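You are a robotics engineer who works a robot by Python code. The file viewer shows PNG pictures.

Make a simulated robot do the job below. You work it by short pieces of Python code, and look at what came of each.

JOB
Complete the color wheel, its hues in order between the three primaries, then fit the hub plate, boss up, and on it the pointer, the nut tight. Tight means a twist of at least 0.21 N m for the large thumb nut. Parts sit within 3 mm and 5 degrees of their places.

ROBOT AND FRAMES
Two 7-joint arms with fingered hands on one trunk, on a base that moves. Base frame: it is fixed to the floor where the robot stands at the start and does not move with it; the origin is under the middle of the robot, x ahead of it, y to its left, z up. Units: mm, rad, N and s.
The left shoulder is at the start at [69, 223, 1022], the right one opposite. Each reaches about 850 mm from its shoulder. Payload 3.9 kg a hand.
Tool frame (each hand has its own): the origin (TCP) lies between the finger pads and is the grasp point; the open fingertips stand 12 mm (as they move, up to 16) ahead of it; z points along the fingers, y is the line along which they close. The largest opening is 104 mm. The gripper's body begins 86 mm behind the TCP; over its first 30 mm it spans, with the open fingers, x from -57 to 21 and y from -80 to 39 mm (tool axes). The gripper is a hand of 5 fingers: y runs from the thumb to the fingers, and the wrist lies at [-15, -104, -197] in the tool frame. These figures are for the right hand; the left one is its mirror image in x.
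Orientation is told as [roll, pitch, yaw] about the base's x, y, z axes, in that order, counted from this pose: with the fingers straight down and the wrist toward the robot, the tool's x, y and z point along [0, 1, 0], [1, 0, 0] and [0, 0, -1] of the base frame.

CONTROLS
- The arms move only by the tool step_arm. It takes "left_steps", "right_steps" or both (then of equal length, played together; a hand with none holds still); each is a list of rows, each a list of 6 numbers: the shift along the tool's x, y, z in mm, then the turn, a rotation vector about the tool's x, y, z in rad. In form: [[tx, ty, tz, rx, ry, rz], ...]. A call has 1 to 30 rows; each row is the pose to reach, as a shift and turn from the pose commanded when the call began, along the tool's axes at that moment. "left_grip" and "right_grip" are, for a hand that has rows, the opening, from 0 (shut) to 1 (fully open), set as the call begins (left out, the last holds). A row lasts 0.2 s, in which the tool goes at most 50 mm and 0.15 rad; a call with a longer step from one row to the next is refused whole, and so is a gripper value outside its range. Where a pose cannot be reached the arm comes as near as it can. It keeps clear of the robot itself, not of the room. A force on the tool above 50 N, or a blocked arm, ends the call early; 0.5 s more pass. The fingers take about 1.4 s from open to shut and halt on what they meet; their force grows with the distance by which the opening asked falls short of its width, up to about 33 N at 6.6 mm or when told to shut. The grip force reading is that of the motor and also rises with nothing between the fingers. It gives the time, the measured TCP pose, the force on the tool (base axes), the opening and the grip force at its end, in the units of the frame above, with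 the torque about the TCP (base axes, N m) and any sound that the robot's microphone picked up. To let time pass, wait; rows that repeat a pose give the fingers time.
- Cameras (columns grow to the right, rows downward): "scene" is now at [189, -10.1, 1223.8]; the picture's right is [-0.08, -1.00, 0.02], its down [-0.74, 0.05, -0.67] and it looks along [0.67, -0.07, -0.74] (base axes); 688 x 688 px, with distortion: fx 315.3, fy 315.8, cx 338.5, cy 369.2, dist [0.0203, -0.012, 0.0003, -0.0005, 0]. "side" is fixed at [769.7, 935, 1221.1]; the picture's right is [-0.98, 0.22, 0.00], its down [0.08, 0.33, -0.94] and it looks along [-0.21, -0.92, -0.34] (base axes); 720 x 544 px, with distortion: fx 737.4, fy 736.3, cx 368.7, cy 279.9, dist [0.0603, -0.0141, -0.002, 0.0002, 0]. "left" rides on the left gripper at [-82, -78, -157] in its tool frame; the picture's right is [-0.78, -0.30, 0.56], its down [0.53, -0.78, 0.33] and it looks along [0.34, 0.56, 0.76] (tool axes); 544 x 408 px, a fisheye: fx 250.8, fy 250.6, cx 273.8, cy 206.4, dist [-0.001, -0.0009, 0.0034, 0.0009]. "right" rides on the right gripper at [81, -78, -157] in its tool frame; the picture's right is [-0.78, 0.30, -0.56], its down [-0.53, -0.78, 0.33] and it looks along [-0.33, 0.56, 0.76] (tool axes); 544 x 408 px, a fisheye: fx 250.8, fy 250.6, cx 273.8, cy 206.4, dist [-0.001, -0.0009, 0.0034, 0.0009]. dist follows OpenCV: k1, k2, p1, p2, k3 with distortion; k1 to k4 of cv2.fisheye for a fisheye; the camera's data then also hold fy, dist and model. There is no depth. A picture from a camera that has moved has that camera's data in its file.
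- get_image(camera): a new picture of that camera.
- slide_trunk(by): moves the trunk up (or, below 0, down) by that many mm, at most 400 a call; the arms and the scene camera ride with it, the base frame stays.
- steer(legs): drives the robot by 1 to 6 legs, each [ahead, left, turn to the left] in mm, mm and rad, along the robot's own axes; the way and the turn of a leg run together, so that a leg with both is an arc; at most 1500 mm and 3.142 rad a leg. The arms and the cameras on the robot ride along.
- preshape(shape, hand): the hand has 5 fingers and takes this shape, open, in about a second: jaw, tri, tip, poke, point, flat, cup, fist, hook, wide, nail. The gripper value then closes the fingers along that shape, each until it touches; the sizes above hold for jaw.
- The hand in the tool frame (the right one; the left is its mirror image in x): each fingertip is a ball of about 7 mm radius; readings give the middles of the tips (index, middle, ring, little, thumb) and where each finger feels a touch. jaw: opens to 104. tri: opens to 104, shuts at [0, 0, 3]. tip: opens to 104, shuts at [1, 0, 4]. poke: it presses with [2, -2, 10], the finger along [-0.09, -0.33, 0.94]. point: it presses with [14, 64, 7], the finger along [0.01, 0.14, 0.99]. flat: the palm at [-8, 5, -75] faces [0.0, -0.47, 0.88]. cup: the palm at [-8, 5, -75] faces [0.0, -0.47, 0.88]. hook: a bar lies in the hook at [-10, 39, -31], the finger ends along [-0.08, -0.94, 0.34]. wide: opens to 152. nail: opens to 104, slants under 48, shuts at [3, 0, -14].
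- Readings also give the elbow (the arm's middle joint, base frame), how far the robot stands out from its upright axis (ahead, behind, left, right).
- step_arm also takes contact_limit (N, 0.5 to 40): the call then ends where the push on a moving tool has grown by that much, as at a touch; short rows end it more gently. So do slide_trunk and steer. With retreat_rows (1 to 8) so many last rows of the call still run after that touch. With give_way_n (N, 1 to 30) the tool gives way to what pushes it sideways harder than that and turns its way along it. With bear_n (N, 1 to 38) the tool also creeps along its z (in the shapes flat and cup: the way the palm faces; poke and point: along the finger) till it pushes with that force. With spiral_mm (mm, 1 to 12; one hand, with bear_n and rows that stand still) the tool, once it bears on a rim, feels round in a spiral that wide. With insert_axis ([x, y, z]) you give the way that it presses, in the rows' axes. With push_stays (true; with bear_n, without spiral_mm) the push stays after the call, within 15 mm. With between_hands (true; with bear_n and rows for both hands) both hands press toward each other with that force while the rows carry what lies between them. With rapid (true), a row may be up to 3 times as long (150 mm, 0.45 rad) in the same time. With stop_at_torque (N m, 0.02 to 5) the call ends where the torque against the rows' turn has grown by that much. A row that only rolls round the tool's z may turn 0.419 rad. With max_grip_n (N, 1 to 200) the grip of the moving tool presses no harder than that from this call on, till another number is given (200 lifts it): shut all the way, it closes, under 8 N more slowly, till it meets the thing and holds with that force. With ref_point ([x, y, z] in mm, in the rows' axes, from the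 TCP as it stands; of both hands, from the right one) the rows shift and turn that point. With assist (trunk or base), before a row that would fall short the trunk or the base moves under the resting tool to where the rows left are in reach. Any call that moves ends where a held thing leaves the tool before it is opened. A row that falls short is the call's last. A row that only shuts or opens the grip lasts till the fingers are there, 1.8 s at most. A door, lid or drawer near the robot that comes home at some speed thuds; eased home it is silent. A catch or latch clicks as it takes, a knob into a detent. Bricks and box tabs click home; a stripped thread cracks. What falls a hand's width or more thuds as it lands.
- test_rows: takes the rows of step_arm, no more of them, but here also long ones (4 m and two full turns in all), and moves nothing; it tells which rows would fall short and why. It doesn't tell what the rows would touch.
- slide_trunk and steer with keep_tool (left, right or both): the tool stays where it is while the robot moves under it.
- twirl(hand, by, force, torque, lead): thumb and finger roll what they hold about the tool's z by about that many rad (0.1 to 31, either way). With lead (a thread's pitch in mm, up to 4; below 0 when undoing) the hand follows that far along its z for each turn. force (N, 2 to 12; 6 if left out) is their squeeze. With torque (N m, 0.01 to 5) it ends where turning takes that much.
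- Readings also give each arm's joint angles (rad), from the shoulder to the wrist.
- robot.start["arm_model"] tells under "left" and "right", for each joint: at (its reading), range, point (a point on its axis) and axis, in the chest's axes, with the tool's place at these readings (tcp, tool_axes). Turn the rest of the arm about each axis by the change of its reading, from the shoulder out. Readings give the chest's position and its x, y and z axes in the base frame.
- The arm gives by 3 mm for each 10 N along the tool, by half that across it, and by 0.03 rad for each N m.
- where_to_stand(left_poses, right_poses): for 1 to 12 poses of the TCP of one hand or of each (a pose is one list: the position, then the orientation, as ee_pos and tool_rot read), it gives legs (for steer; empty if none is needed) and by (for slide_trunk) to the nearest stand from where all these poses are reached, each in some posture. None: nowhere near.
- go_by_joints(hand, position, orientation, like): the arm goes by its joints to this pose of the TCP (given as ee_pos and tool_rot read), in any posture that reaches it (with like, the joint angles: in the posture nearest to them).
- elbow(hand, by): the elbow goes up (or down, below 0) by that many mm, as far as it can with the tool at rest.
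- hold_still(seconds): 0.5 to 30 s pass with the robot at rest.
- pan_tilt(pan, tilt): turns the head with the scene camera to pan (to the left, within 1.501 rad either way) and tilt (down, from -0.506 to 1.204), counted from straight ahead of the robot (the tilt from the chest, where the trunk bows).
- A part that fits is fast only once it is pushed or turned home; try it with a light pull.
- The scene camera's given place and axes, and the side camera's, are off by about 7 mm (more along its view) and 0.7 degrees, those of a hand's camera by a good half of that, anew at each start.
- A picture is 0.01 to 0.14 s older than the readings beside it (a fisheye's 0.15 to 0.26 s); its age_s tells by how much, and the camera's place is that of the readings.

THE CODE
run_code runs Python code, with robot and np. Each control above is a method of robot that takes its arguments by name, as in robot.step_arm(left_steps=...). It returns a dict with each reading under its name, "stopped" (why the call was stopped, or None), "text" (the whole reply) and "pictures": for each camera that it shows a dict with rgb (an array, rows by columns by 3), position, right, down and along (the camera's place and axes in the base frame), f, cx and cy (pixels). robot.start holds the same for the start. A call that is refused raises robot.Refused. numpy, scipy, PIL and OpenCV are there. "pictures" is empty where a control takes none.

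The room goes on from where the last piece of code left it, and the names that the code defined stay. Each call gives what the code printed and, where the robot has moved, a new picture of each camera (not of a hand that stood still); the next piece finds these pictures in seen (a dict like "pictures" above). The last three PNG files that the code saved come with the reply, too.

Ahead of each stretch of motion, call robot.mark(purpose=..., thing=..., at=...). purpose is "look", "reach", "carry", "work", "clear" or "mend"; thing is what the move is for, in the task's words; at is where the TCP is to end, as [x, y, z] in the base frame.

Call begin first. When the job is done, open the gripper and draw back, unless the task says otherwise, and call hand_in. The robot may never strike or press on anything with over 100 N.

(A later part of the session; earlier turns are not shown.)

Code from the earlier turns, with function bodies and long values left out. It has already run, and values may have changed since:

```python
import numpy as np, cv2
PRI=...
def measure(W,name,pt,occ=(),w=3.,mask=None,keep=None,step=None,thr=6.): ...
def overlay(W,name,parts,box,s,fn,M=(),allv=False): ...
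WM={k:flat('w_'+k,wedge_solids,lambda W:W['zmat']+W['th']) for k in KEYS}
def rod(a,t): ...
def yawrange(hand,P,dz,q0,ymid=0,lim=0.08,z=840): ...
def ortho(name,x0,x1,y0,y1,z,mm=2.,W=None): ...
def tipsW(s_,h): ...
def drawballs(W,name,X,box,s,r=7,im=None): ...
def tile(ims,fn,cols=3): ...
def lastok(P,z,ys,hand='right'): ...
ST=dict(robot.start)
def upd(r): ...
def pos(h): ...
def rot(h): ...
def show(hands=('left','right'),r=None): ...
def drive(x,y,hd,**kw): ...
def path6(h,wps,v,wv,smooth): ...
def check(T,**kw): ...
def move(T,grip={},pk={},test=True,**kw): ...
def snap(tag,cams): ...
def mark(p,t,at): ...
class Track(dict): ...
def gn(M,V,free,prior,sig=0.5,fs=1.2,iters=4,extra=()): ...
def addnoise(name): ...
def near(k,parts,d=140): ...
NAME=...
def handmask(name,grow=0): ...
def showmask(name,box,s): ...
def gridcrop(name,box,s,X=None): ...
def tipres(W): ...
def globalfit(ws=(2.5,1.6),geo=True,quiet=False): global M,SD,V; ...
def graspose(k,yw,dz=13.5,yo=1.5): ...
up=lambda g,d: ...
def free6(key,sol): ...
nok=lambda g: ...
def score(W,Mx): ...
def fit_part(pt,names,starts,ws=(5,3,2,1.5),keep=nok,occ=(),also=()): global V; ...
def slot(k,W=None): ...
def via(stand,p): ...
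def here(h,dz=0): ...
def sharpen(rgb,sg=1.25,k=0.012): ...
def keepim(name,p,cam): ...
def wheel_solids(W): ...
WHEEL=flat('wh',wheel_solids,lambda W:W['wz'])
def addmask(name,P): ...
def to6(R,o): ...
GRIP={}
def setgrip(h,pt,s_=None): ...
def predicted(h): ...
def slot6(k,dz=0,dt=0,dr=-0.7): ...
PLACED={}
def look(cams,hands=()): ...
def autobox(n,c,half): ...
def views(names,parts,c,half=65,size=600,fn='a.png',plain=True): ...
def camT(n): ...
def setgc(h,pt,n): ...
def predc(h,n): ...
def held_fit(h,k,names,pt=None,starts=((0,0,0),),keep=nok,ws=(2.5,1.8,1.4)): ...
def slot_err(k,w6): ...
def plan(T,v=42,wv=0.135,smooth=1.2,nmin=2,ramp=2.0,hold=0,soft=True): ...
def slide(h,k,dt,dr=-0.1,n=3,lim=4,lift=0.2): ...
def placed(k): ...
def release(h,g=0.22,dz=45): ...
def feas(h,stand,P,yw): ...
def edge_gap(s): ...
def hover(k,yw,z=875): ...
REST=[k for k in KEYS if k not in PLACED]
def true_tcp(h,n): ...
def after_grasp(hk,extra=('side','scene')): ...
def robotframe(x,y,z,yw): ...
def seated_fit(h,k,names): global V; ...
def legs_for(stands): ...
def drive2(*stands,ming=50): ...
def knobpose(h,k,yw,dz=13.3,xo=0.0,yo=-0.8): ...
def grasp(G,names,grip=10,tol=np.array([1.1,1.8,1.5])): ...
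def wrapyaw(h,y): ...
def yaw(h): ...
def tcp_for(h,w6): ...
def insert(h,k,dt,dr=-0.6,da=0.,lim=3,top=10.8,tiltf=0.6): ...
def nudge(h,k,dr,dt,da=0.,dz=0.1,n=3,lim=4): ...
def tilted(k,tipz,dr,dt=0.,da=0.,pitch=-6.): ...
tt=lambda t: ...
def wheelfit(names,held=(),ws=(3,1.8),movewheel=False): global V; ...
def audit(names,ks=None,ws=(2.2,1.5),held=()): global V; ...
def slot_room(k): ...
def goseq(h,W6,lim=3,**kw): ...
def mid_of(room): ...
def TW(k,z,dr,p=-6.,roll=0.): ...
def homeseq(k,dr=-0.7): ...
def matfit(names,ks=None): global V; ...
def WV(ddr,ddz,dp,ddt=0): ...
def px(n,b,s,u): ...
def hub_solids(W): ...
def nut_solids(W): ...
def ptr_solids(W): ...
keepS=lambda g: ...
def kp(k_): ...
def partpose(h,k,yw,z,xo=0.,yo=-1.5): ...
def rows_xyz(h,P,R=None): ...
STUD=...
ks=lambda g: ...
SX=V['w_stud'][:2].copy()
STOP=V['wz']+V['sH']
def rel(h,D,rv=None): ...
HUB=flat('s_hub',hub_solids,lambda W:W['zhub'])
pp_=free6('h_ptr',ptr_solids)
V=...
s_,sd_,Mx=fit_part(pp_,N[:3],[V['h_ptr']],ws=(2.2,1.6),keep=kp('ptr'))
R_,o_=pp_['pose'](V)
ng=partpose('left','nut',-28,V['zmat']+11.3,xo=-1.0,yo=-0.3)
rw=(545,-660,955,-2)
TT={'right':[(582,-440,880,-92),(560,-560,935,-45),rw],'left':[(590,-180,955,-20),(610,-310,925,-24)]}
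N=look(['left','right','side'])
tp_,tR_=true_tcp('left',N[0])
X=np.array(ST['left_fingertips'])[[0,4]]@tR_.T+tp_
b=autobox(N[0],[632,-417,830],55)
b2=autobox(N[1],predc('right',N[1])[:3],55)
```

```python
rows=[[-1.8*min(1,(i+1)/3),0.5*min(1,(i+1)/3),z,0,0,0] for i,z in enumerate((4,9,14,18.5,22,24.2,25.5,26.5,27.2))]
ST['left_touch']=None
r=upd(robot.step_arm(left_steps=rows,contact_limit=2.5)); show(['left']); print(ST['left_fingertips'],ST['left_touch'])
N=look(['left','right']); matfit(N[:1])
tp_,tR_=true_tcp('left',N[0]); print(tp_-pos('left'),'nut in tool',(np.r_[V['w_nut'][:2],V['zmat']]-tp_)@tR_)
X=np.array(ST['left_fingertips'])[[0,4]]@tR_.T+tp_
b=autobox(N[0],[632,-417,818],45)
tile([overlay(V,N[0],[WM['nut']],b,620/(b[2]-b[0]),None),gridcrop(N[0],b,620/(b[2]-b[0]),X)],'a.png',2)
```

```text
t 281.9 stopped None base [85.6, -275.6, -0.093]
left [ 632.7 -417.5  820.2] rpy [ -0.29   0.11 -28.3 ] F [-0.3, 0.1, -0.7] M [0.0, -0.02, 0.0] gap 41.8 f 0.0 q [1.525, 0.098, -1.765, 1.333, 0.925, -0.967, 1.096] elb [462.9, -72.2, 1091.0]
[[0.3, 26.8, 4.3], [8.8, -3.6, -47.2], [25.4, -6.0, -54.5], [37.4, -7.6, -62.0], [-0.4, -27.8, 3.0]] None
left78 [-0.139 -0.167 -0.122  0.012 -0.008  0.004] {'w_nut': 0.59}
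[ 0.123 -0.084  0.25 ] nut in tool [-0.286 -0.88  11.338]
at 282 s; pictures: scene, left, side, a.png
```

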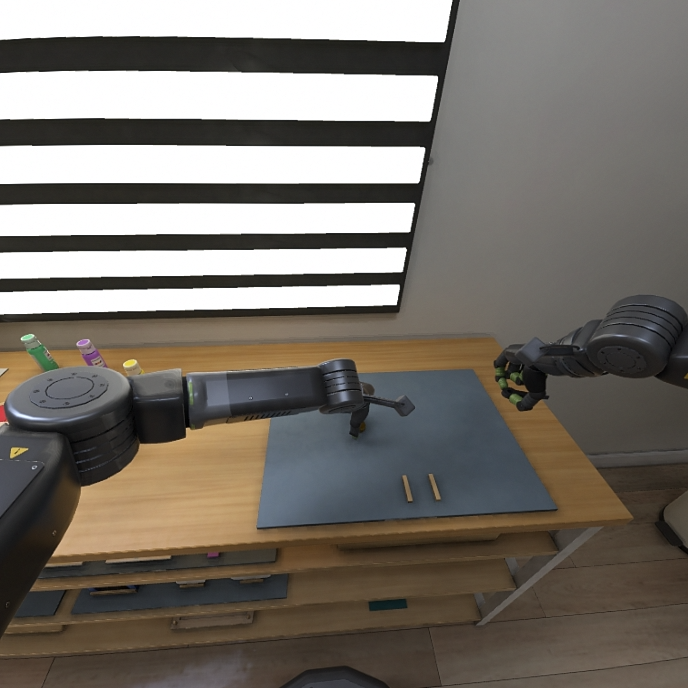

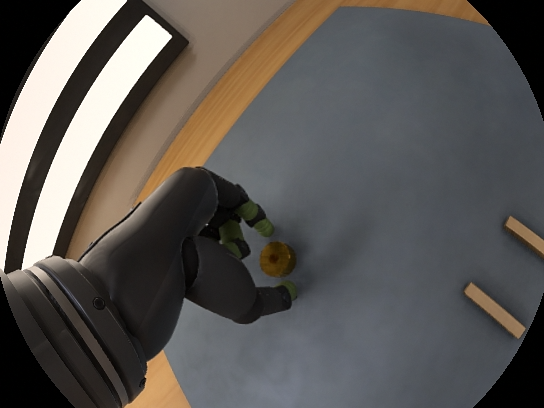

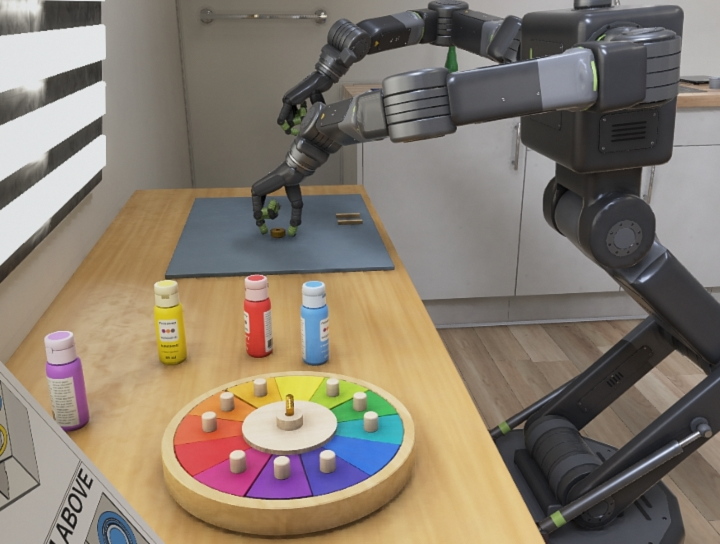

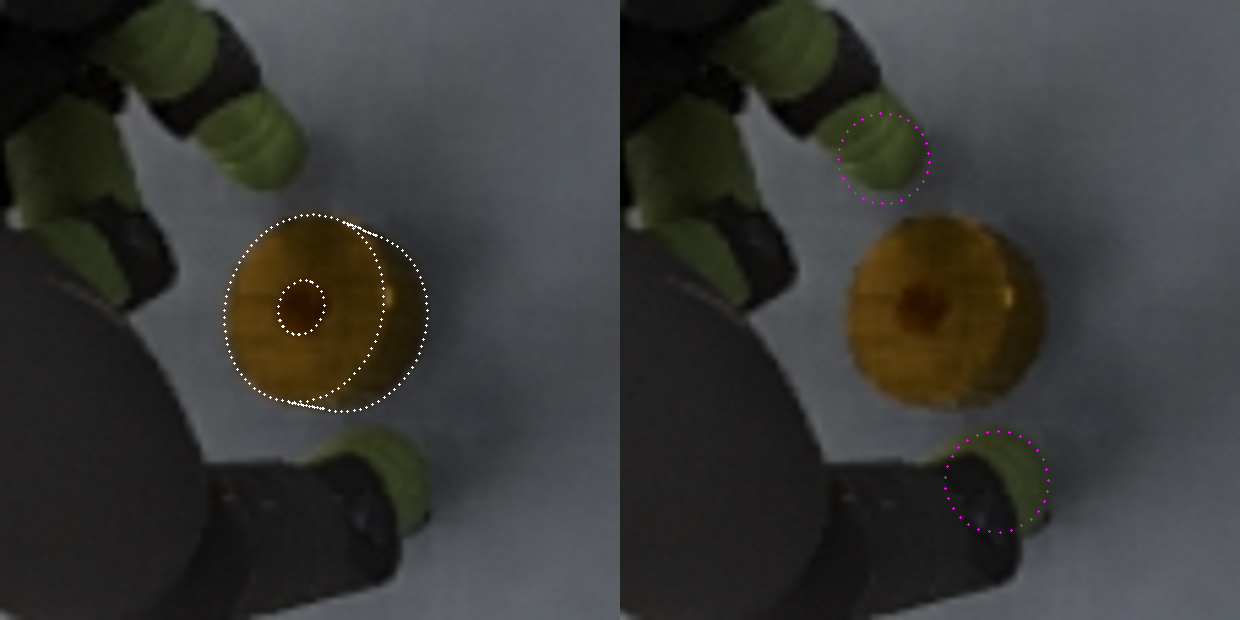

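```python
r=upd(robot.step_arm(left_steps=[[0,0,0,0,0,0]],left_grip=0.0,max_grip_n=10)); show(['left']); print(ST['left_fingertips'],ST['left_touch'])
tch=ST['left_touch']
if tch and tch[0] and tch[4] and ST['left_finger_gap']>18:
    mark('carry',NAME['nut'],pos('left')+[0,0,32])
    r=upd(robot.step_arm(left_steps=[[0,0,-z,0,0,0] for z in(4,11,19,27,32)])); show(['left']); print(ST['left_fingertips'],ST['left_touch'])
N=look(['left','right','side'])
if 'nut' in REST: REST.remove('nut')
pn=free6('h_nut',nut_solids); tp_,tR_=true_tcp('left',N[0])
b=np.r_[tp_+tR_@[-0.3,0.5,11.3],0,0,0]; V['h_nut']=b.copy(); PRI['h_nut']=(b,np.array([3,3,1.5,4,4,.01]))
s_,sd_,Mx=fit_part(pn,N[:1],[b,b+[0,0,1.5,0,0,0]],ws=(3,2.2,1.6),keep=kp('nut')); print(s_,V['h_nut'],sd_)
R_,o_=pn['pose'](V); GRIP['left']=(tR_.T@R_,(o_-tp_)@tR_); setgc('left',pn,N[0]); print(GRIP['left'])
views(N,[pn],V['h_nut'][:3]+[0,0,6],half=40,size=620)
```

```text
t 283.6 stopped None base [85.6, -275.6, -0.093]
left [ 632.7 -417.4  820.1] rpy [ -0.29   0.23 -28.3 ] F [-1.0, -0.1, -0.5] M [0.04, -0.01, 0.0] gap 24.6 f 10.1 q [1.525, 0.098, -1.765, 1.335, 0.923, -0.967, 1.096] elb [462.9, -72.2, 1091.0]
[[-0.2, 18.5, 3.9], [8.9, -3.2, -52.5], [24.6, -6.5, -59.8], [35.7, -7.7, -66.1], [-0.1, -18.3, 3.1]] [[-0.4, 14.0, 4.0], None, None, None, [-1.4, -13.2, 3.2]]
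t 285.1 stopped None base [85.6, -275.6, -0.093]
left [ 634.6 -419.   856.5] rpy [ -0.29   0.11 -28.3 ] F [-0.1, 0.5, -1.0] M [0.01, 0.01, 0.02] gap 24.7 f 9.9 q [1.574, 0.108, -1.723, 1.363, 0.974, -1.016, 1.066] elb [464.0, -69.4, 1106.7]
[[-0.3, 17.6, 2.8], [9.6, -1.9, -58.5], [25.5, -5.6, -64.9], [36.7, -4.6, -70.3], [-0.1, -18.3, 3.1]] [[0.1, 14.2, 3.9], None, None, None, [0.6, -12.7, 2.8]]
0.6969999326434427 [ 633.639 -418.389  843.571   -0.588   -0.98    -0.   ] [0.615 0.221 0.764 1.068 1.518 0.01 ]
(array([[ 0.474,  0.88 , -0.004],
       [ 0.88 , -0.474, -0.022],
       [-0.021,  0.007, -1.   ]]), array([ 0.147, -1.11 , 12.931]))
at 285 s; pictures: scene, left, side, a.png
```

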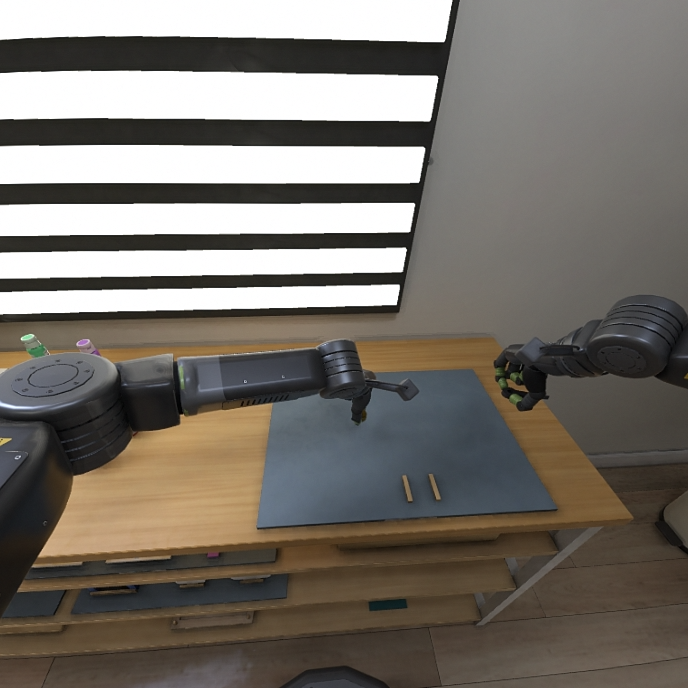

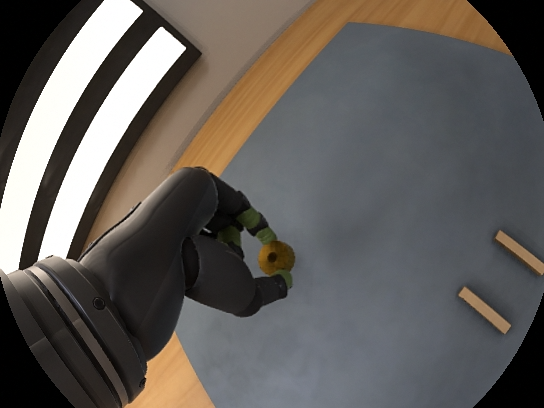

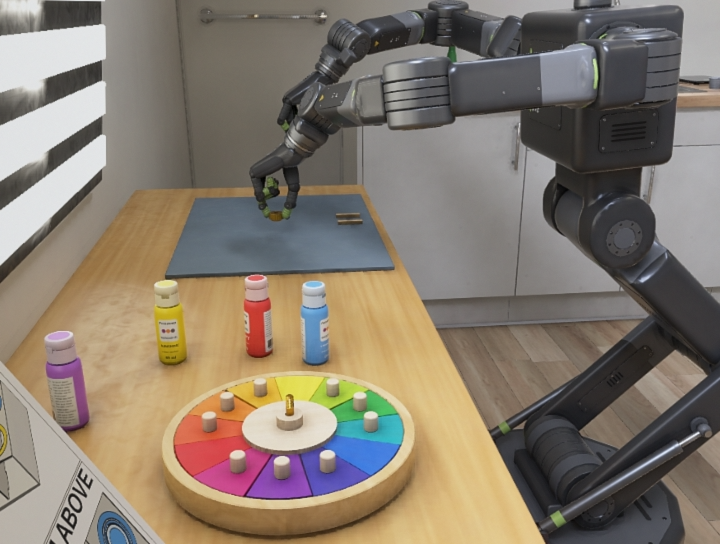

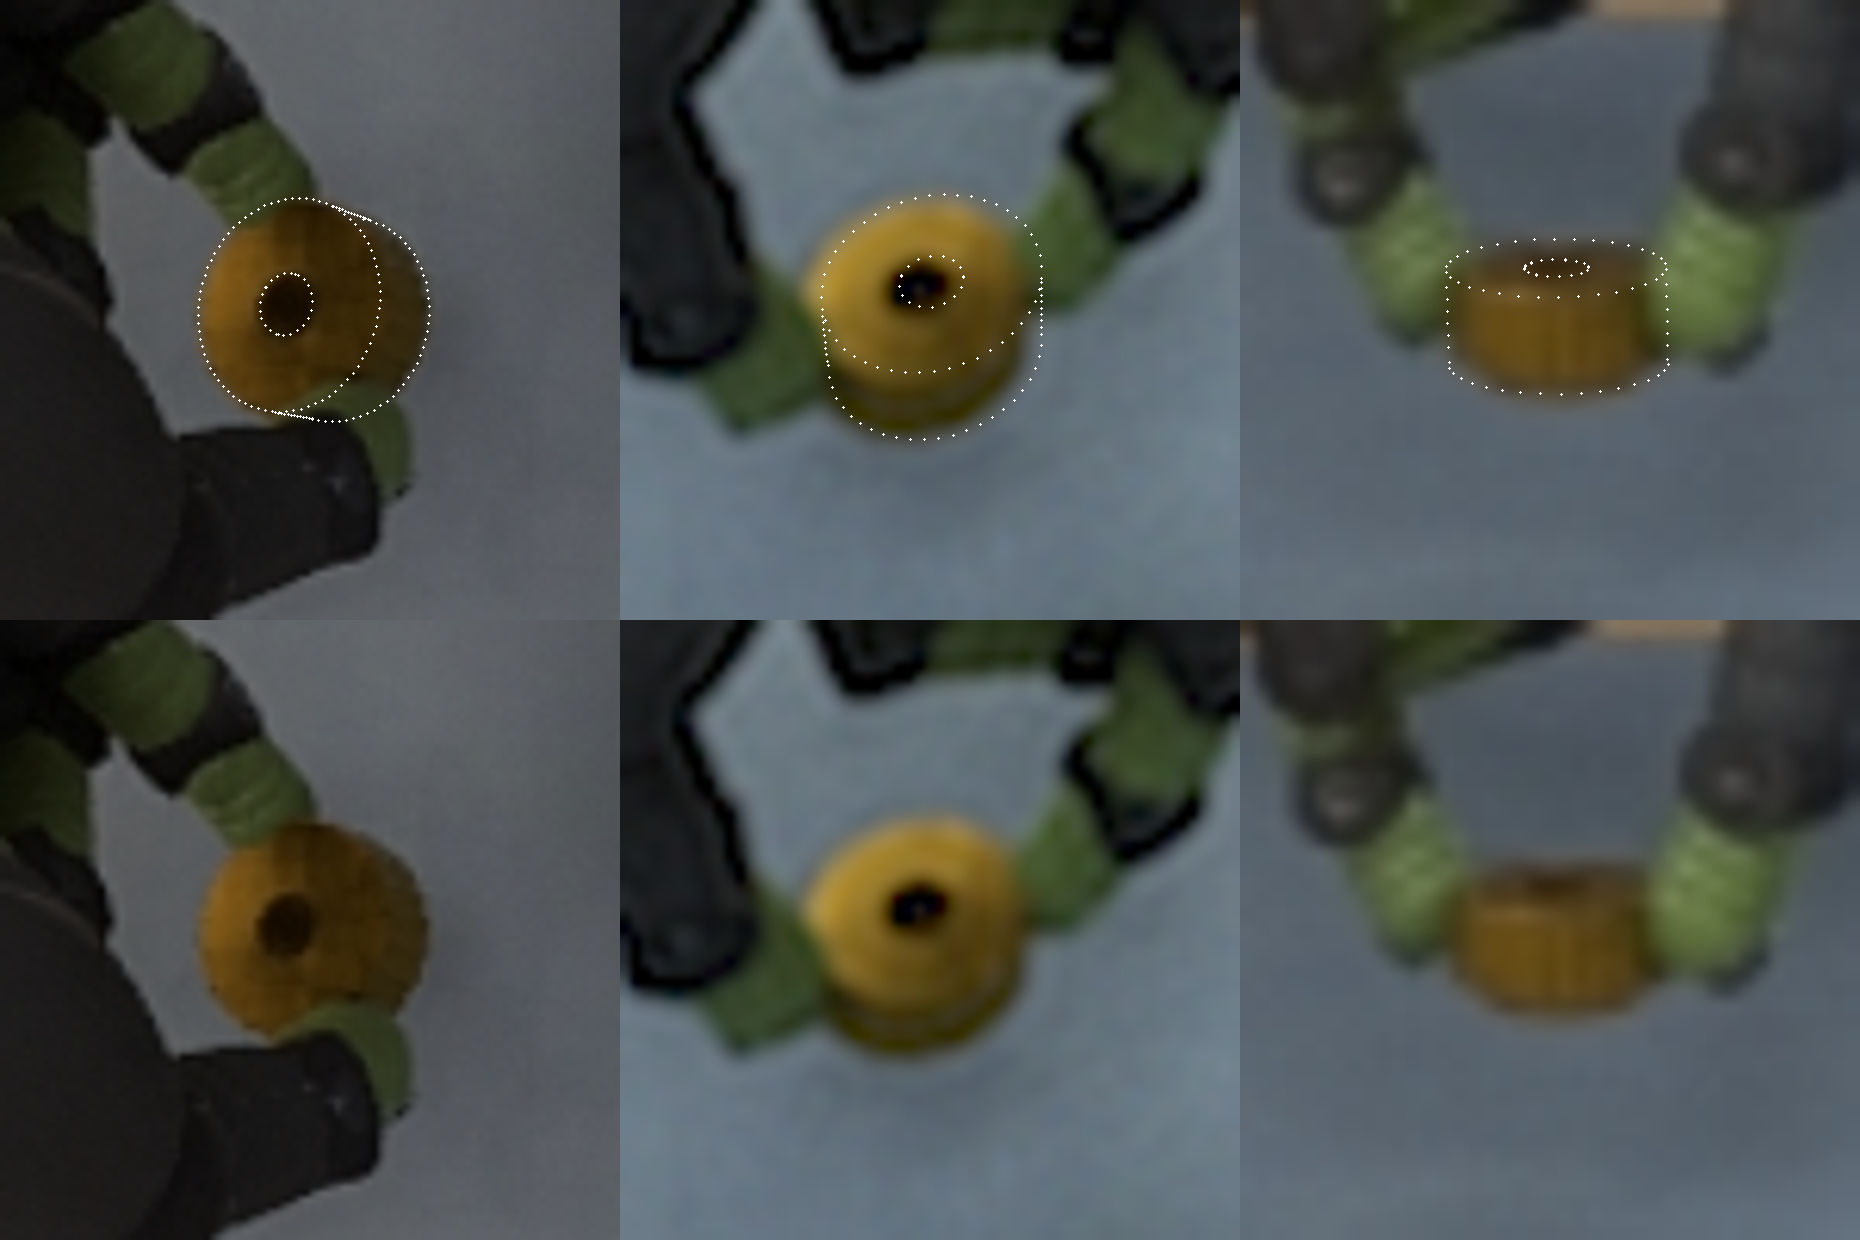

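```python
st=(128,330,-5.4)
rp=via(st,(*SX,950,14)); lp=robotframe(470,270,962,-15); print(rp,lp)
TT={'left':[(628,-390,905,-27),(600,-230,958,-24),lp],'right':[(560,-620,953,0),rp]}
print(check(TT))
mark('carry',NAME['ptr'],(*SX,842))
move(TT,pk=dict(v=38)); show(['left','right']); print(ST['left_touch'],ST['right_touch'])
if ST['right_finger_gap']>14 and ST['left_finger_gap']>20 and pos('right')[2]>940:
    drive2(st); show(['left','right']); print(ST['left_touch'],ST['right_touch'])
    N=look(['right','side','left','scene'])
    OCC=[WHEEL,HUB]+list(PLACED.values())
    V['h_ptr']=predc('right',N[0])
    wheelfit(N,[HUB,pp_],ws=(4,2.5,1.6))
    b=predc('right',N[0]); V['h_ptr']=b.copy(); PRI['h_ptr']=(b,np.array([3,3,3,5,5,8.]))
    s_,sd_,Mx=fit_part(pp_,N[:3],[b+[0,0,0,0,p,a] for p in(0,4) for a in(-4,0,4)],ws=(3,2.2,1.6),keep=kp('ptr'))
    print(s_,b,V['h_ptr'],sd_,{m['name']:round(score(V,[m]),2) for m in Mx})
    views(N[:3],[pp_],V['h_ptr'][:3]+[0,-18,3],half=55,size=620)
```

```text
(np.float64(658.1762032909721), np.float64(-299.23417294291613), 950, np.float64(14.071492505283345)) (np.float64(578.6427690976759), np.float64(-50.41379296125666), 962, np.float64(-20.328507494716657))
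every row is in reach
t 289.0 stopped None base [85.6, -275.6, -0.093]
left [575.4 -48.3 958.8] rpy [  0.17  -0.17 -20.17] F [0.9, -0.3, -0.6] M [0.0, -0.03, 0.0] gap 23.7 f 10.0 q [1.815, 1.229, -1.681, 2.101, 1.239, -1.068, 0.709] elb [291.5, 235.0, 1153.0]
right [ 656.8 -299.   948.4] rpy [-0.29 -0.06 13.92] F [0.2, -1.2, 0.4] M [0.01, -0.03, 0.0] gap 18.3 f 5.0 q [1.948, 0.248, -1.953, 1.508, -1.838, 0.922, -2.042] elb [397.2, -586.6, 1221.6]
[[-0.1, 13.5, 3.8], None, None, None, [-0.8, -12.6, 3.1]] [[0.1, 11.1, -11.1], None, None, None, [4.1, -12.1, -14.0]]
legs [[-14.4, 606.91, -0.0]] least gap 78
t 292.9 stopped None base [126.7, 346.0, -0.102]
left [621.5 562.3 960.8] rpy [  0.    -0.23 -20.86] F [-0.8, -0.6, -0.7] M [0.0, 0.01, 0.02] gap 23.7 f 9.9 q [1.815, 1.227, -1.679, 2.1, 1.241, -1.068, 0.709] elb [336.4, 851.5, 1150.5]
right [701.5 310.2 948.4] rpy [-0.23  0.06 13.24] F [0.2, 0.8, -0.1] M [0.02, 0.0, -0.03] gap 18.3 f 4.8 q [1.95, 0.25, -1.951, 1.506, -1.836, 0.922, -2.046] elb [438.4, 25.9, 1220.6]
[[0.4, 14.0, 4.2], None, None, None, [-0.1, -13.8, 2.0]] [[0.2, 11.8, -10.5], None, None, None, [3.6, -12.1, -14.0]]
0.5286367246365884 [700.135 312.458 956.507  -3.893  -0.393 -93.334] [699.784 312.514 957.244  -3.982  -0.267 -93.692] [0.1   0.113 0.113 0.588 0.258 0.181] {'right80': np.float64(0.68), 'side80': np.float64(0.43), 'left80': np.float64(0.57)}
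at 293 s; pictures: scene, right, left, side, a.png
```

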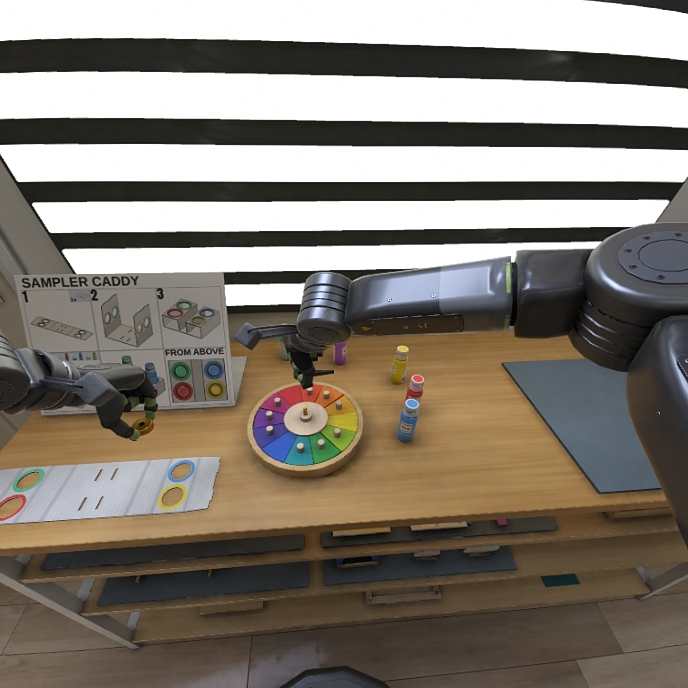

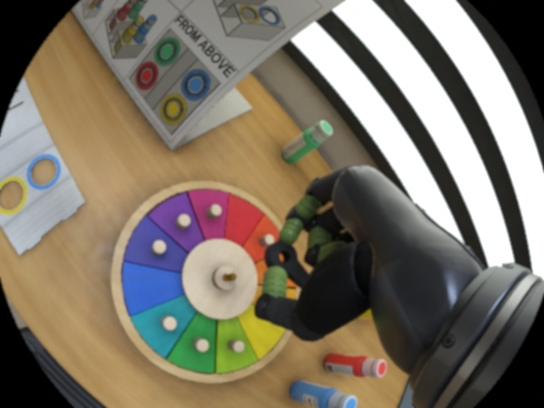

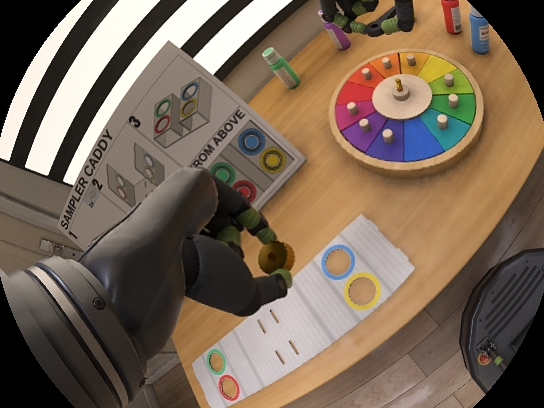

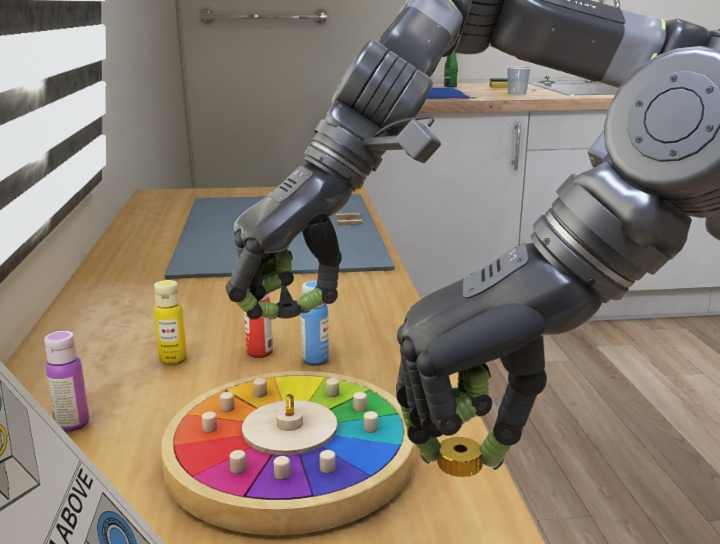

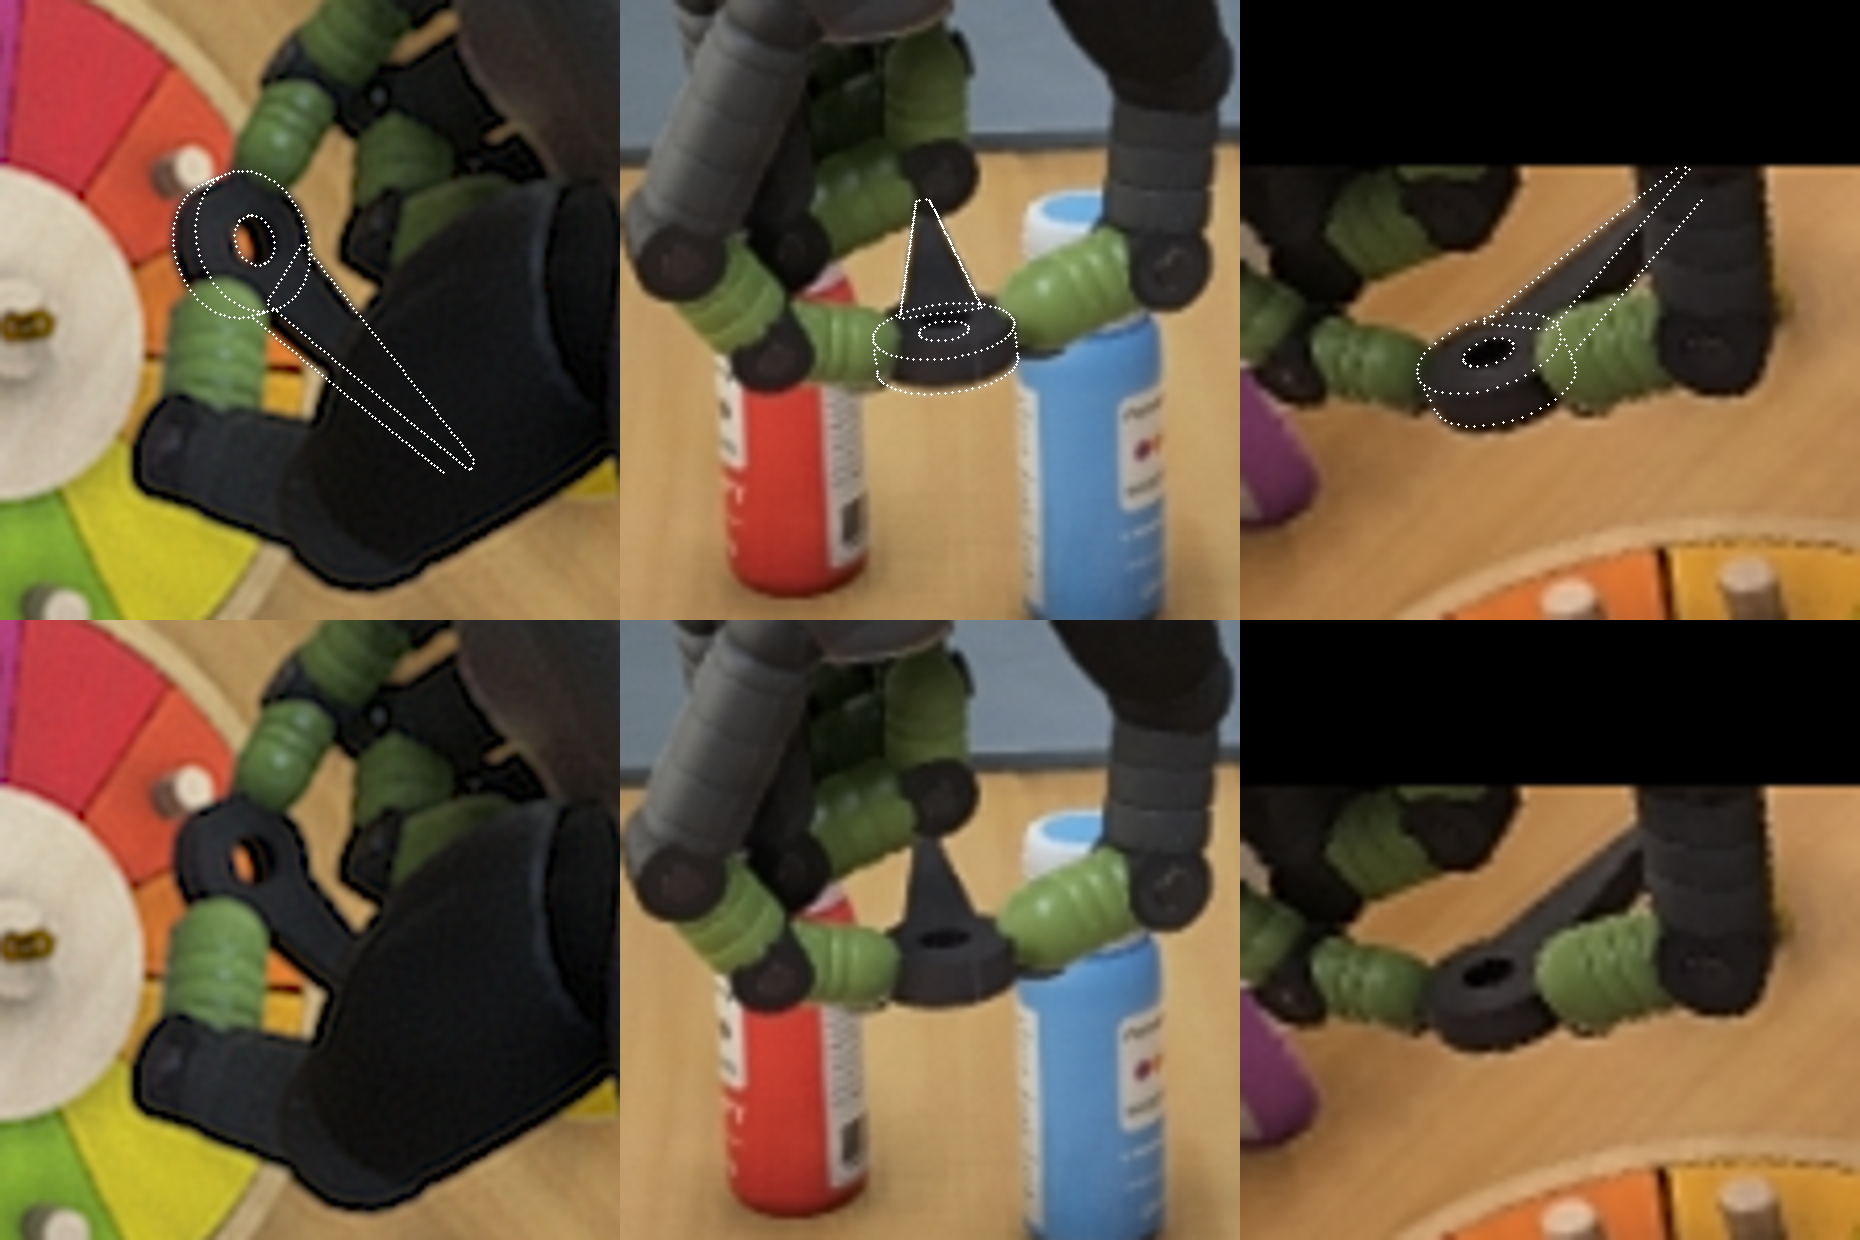

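```python
setgrip('right',pp_); setgc('right',pp_,N[0])
py=V['h_ptr'][5]
gP=tcp_for('right',[*SX,STOP+4.5,0,0,py]); print(gP)
move({'right':[gP+[0,0,40,0,0,0],gP+[0,0,15,0,0,0],gP]},pk=dict(hold=1,v=26)); show(['right'])
def small_fit(h,k,pt,names,starts=((0,0,0,0,0,0),),sig=(3,3,3,5,5,8.),ws=(2.6,2,1.5,1.3)):
    key='h_'+k; V[key]=predc(h,names[0]); wheelfit(names,[HUB,pt],ws=(4,2.5,1.6))
    b=predc(h,names[0]); V[key]=b.copy(); PRI[key]=(b,np.array(sig))
    s_,sd_,Mx=fit_part(pt,names,[b+np.array(s) for s in starts],ws=ws,keep=kp(k),occ=[WHEEL,HUB])
    print('pred',b,'fit',V[key],'sd',sd_,{m['name']:round(float(score(V,[m])),2) for m in Mx})
    print('off',V[key][:2]-SX,'over stud top',round(V[key][2]-STOP,2),'over boss',round(V[key][2]-V['zhub']-V['hhb'],2))
    setgrip(h,pt); setgc(h,pt,names[0])
N=look(['right','side','left'])
small_fit('right','ptr',pp_,N,[(0,0,z,0,p,a) for z in(0,1) for p in(0,3) for a in(-3,0,3)])
views(N,[pp_,STUD,HUB],[*SX,868],half=42,size=620)
```

```text
[702.873 303.339 864.656  -1.134  -3.83   13.265]
t 294.6 stopped None base [126.7, 346.0, -0.102]
right [702.6 305.  864.5] rpy [-1.26 -3.78 13.46] F [0.3, 0.5, -1.2] M [0.01, 0.0, 0.01] gap 18.3 f 5.1 q [1.803, 0.246, -2.037, 1.541, -2.161, 0.833, -1.82] elb [446.6, 24.1, 1173.2]
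pred [700.651 305.636 872.944  -0.115  -0.201 -93.678] fit [700.349 305.806 873.336   0.838   0.787 -92.592] sd [0.104 0.132 0.124 0.736 0.379 0.217] {'right81': 0.59, 'side81': 0.47, 'left81': 0.51}
off [-0.198  0.155] over stud top 4.48 over boss 24.77
at 295 s; pictures: scene, right, side, a.png
```

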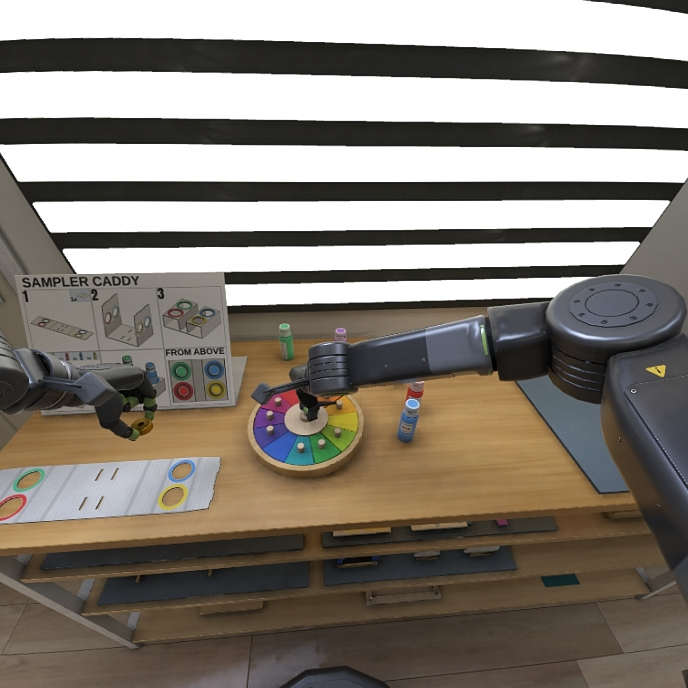

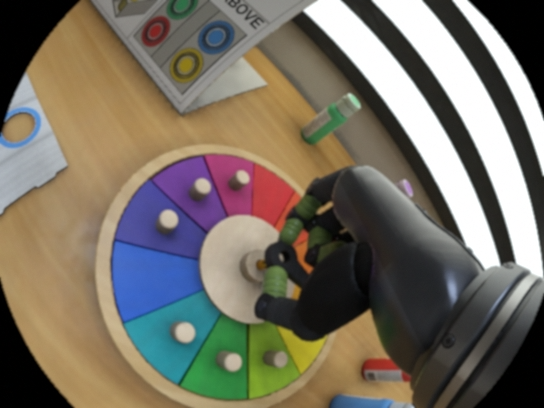

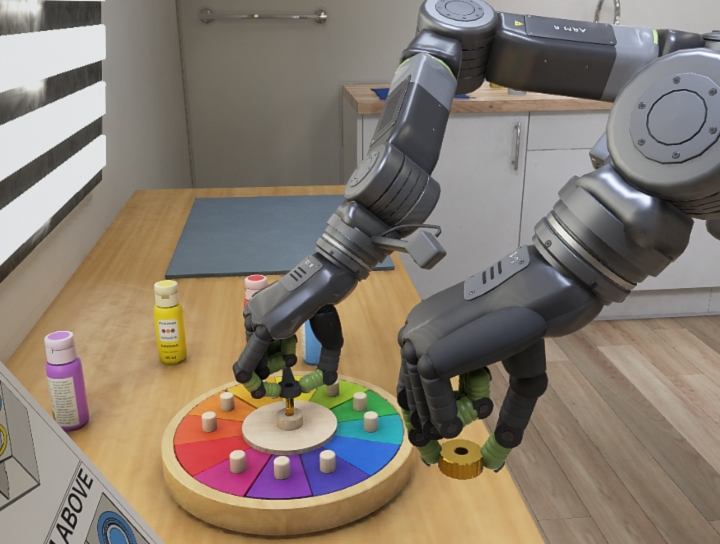

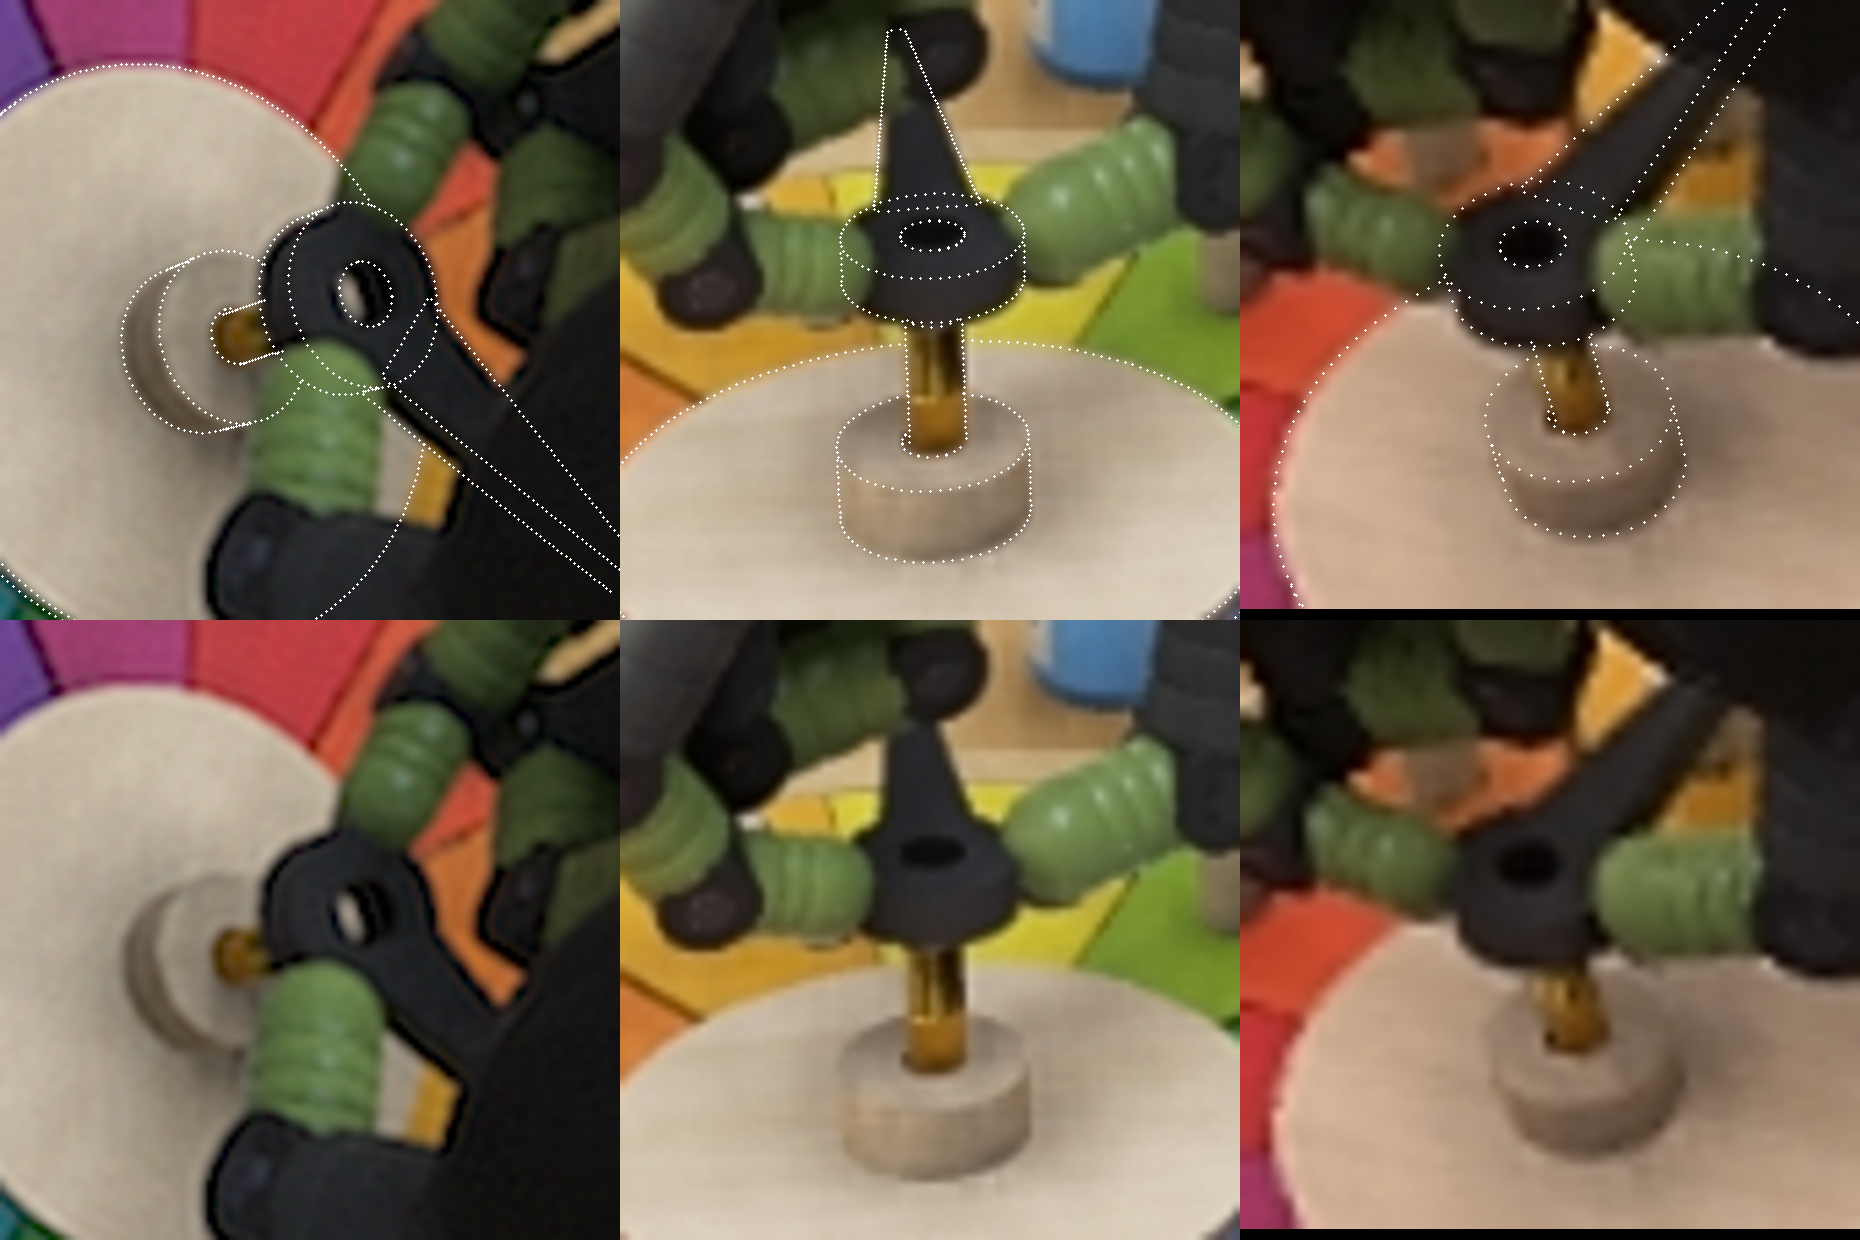

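```python
off=V['h_ptr'][:2]-SX; tot=V['h_ptr'][2]-V['zhub']-V['hhb']
zs=[1.3,2.6,3.7,4.7,5.7,6.7,8,10,12.5,15,17,18.3,19.5,20.8,22.2,23.5,tot,tot+0.9]
D=[[*(-off*min(1,(i+1)/2)),-z] for i,z in enumerate(zs)]
mark('carry',NAME['ptr'],pos('right')+D[-1])
r=upd(robot.step_arm(right_steps=rel('right',D),contact_limit=3)); show(['right']); print(ST['right_touch'])
N=look(['right','side','left'])
small_fit('right','ptr',pp_,N,[(0,0,z,0,p,a) for z in(0,2) for p in(-4,0,4) for a in(-3,3)])
views(N,[pp_,STUD,HUB],[*SX,860],half=42,size=620)
```

```text
t 299.0 stopped stopped in row 18 (right hand): the force on the tool changed by as much as was asked; the commanded pose now lies on the row's line, as far along as the tool got base [126.7, 346.0, -0.102]
right [702.5 304.8 842. ] rpy [-1.26 -3.78 13.46] F [0.0, -0.1, 1.4] M [0.04, 0.06, 0.0] gap 18.5 f 5.1 q [1.756, 0.239, -2.051, 1.518, -2.215, 0.813, -1.796] elb [453.2, 28.7, 1157.4]
[[-0.1, 11.3, -10.9], None, None, None, [2.1, -11.5, -12.3]]
pred [700.573 305.044 849.872   0.785   0.774 -92.599] fit [701.035 304.923 849.623  -1.026  -0.077 -93.307] sd [0.128 0.129 0.138 0.914 0.418 0.236] {'right82': 0.58, 'side82': 0.42, 'left82': 0.37}
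off [ 0.489 -0.728] over stud top -19.24 over boss 1.06
at 299 s; pictures: scene, right, side, a.png
```

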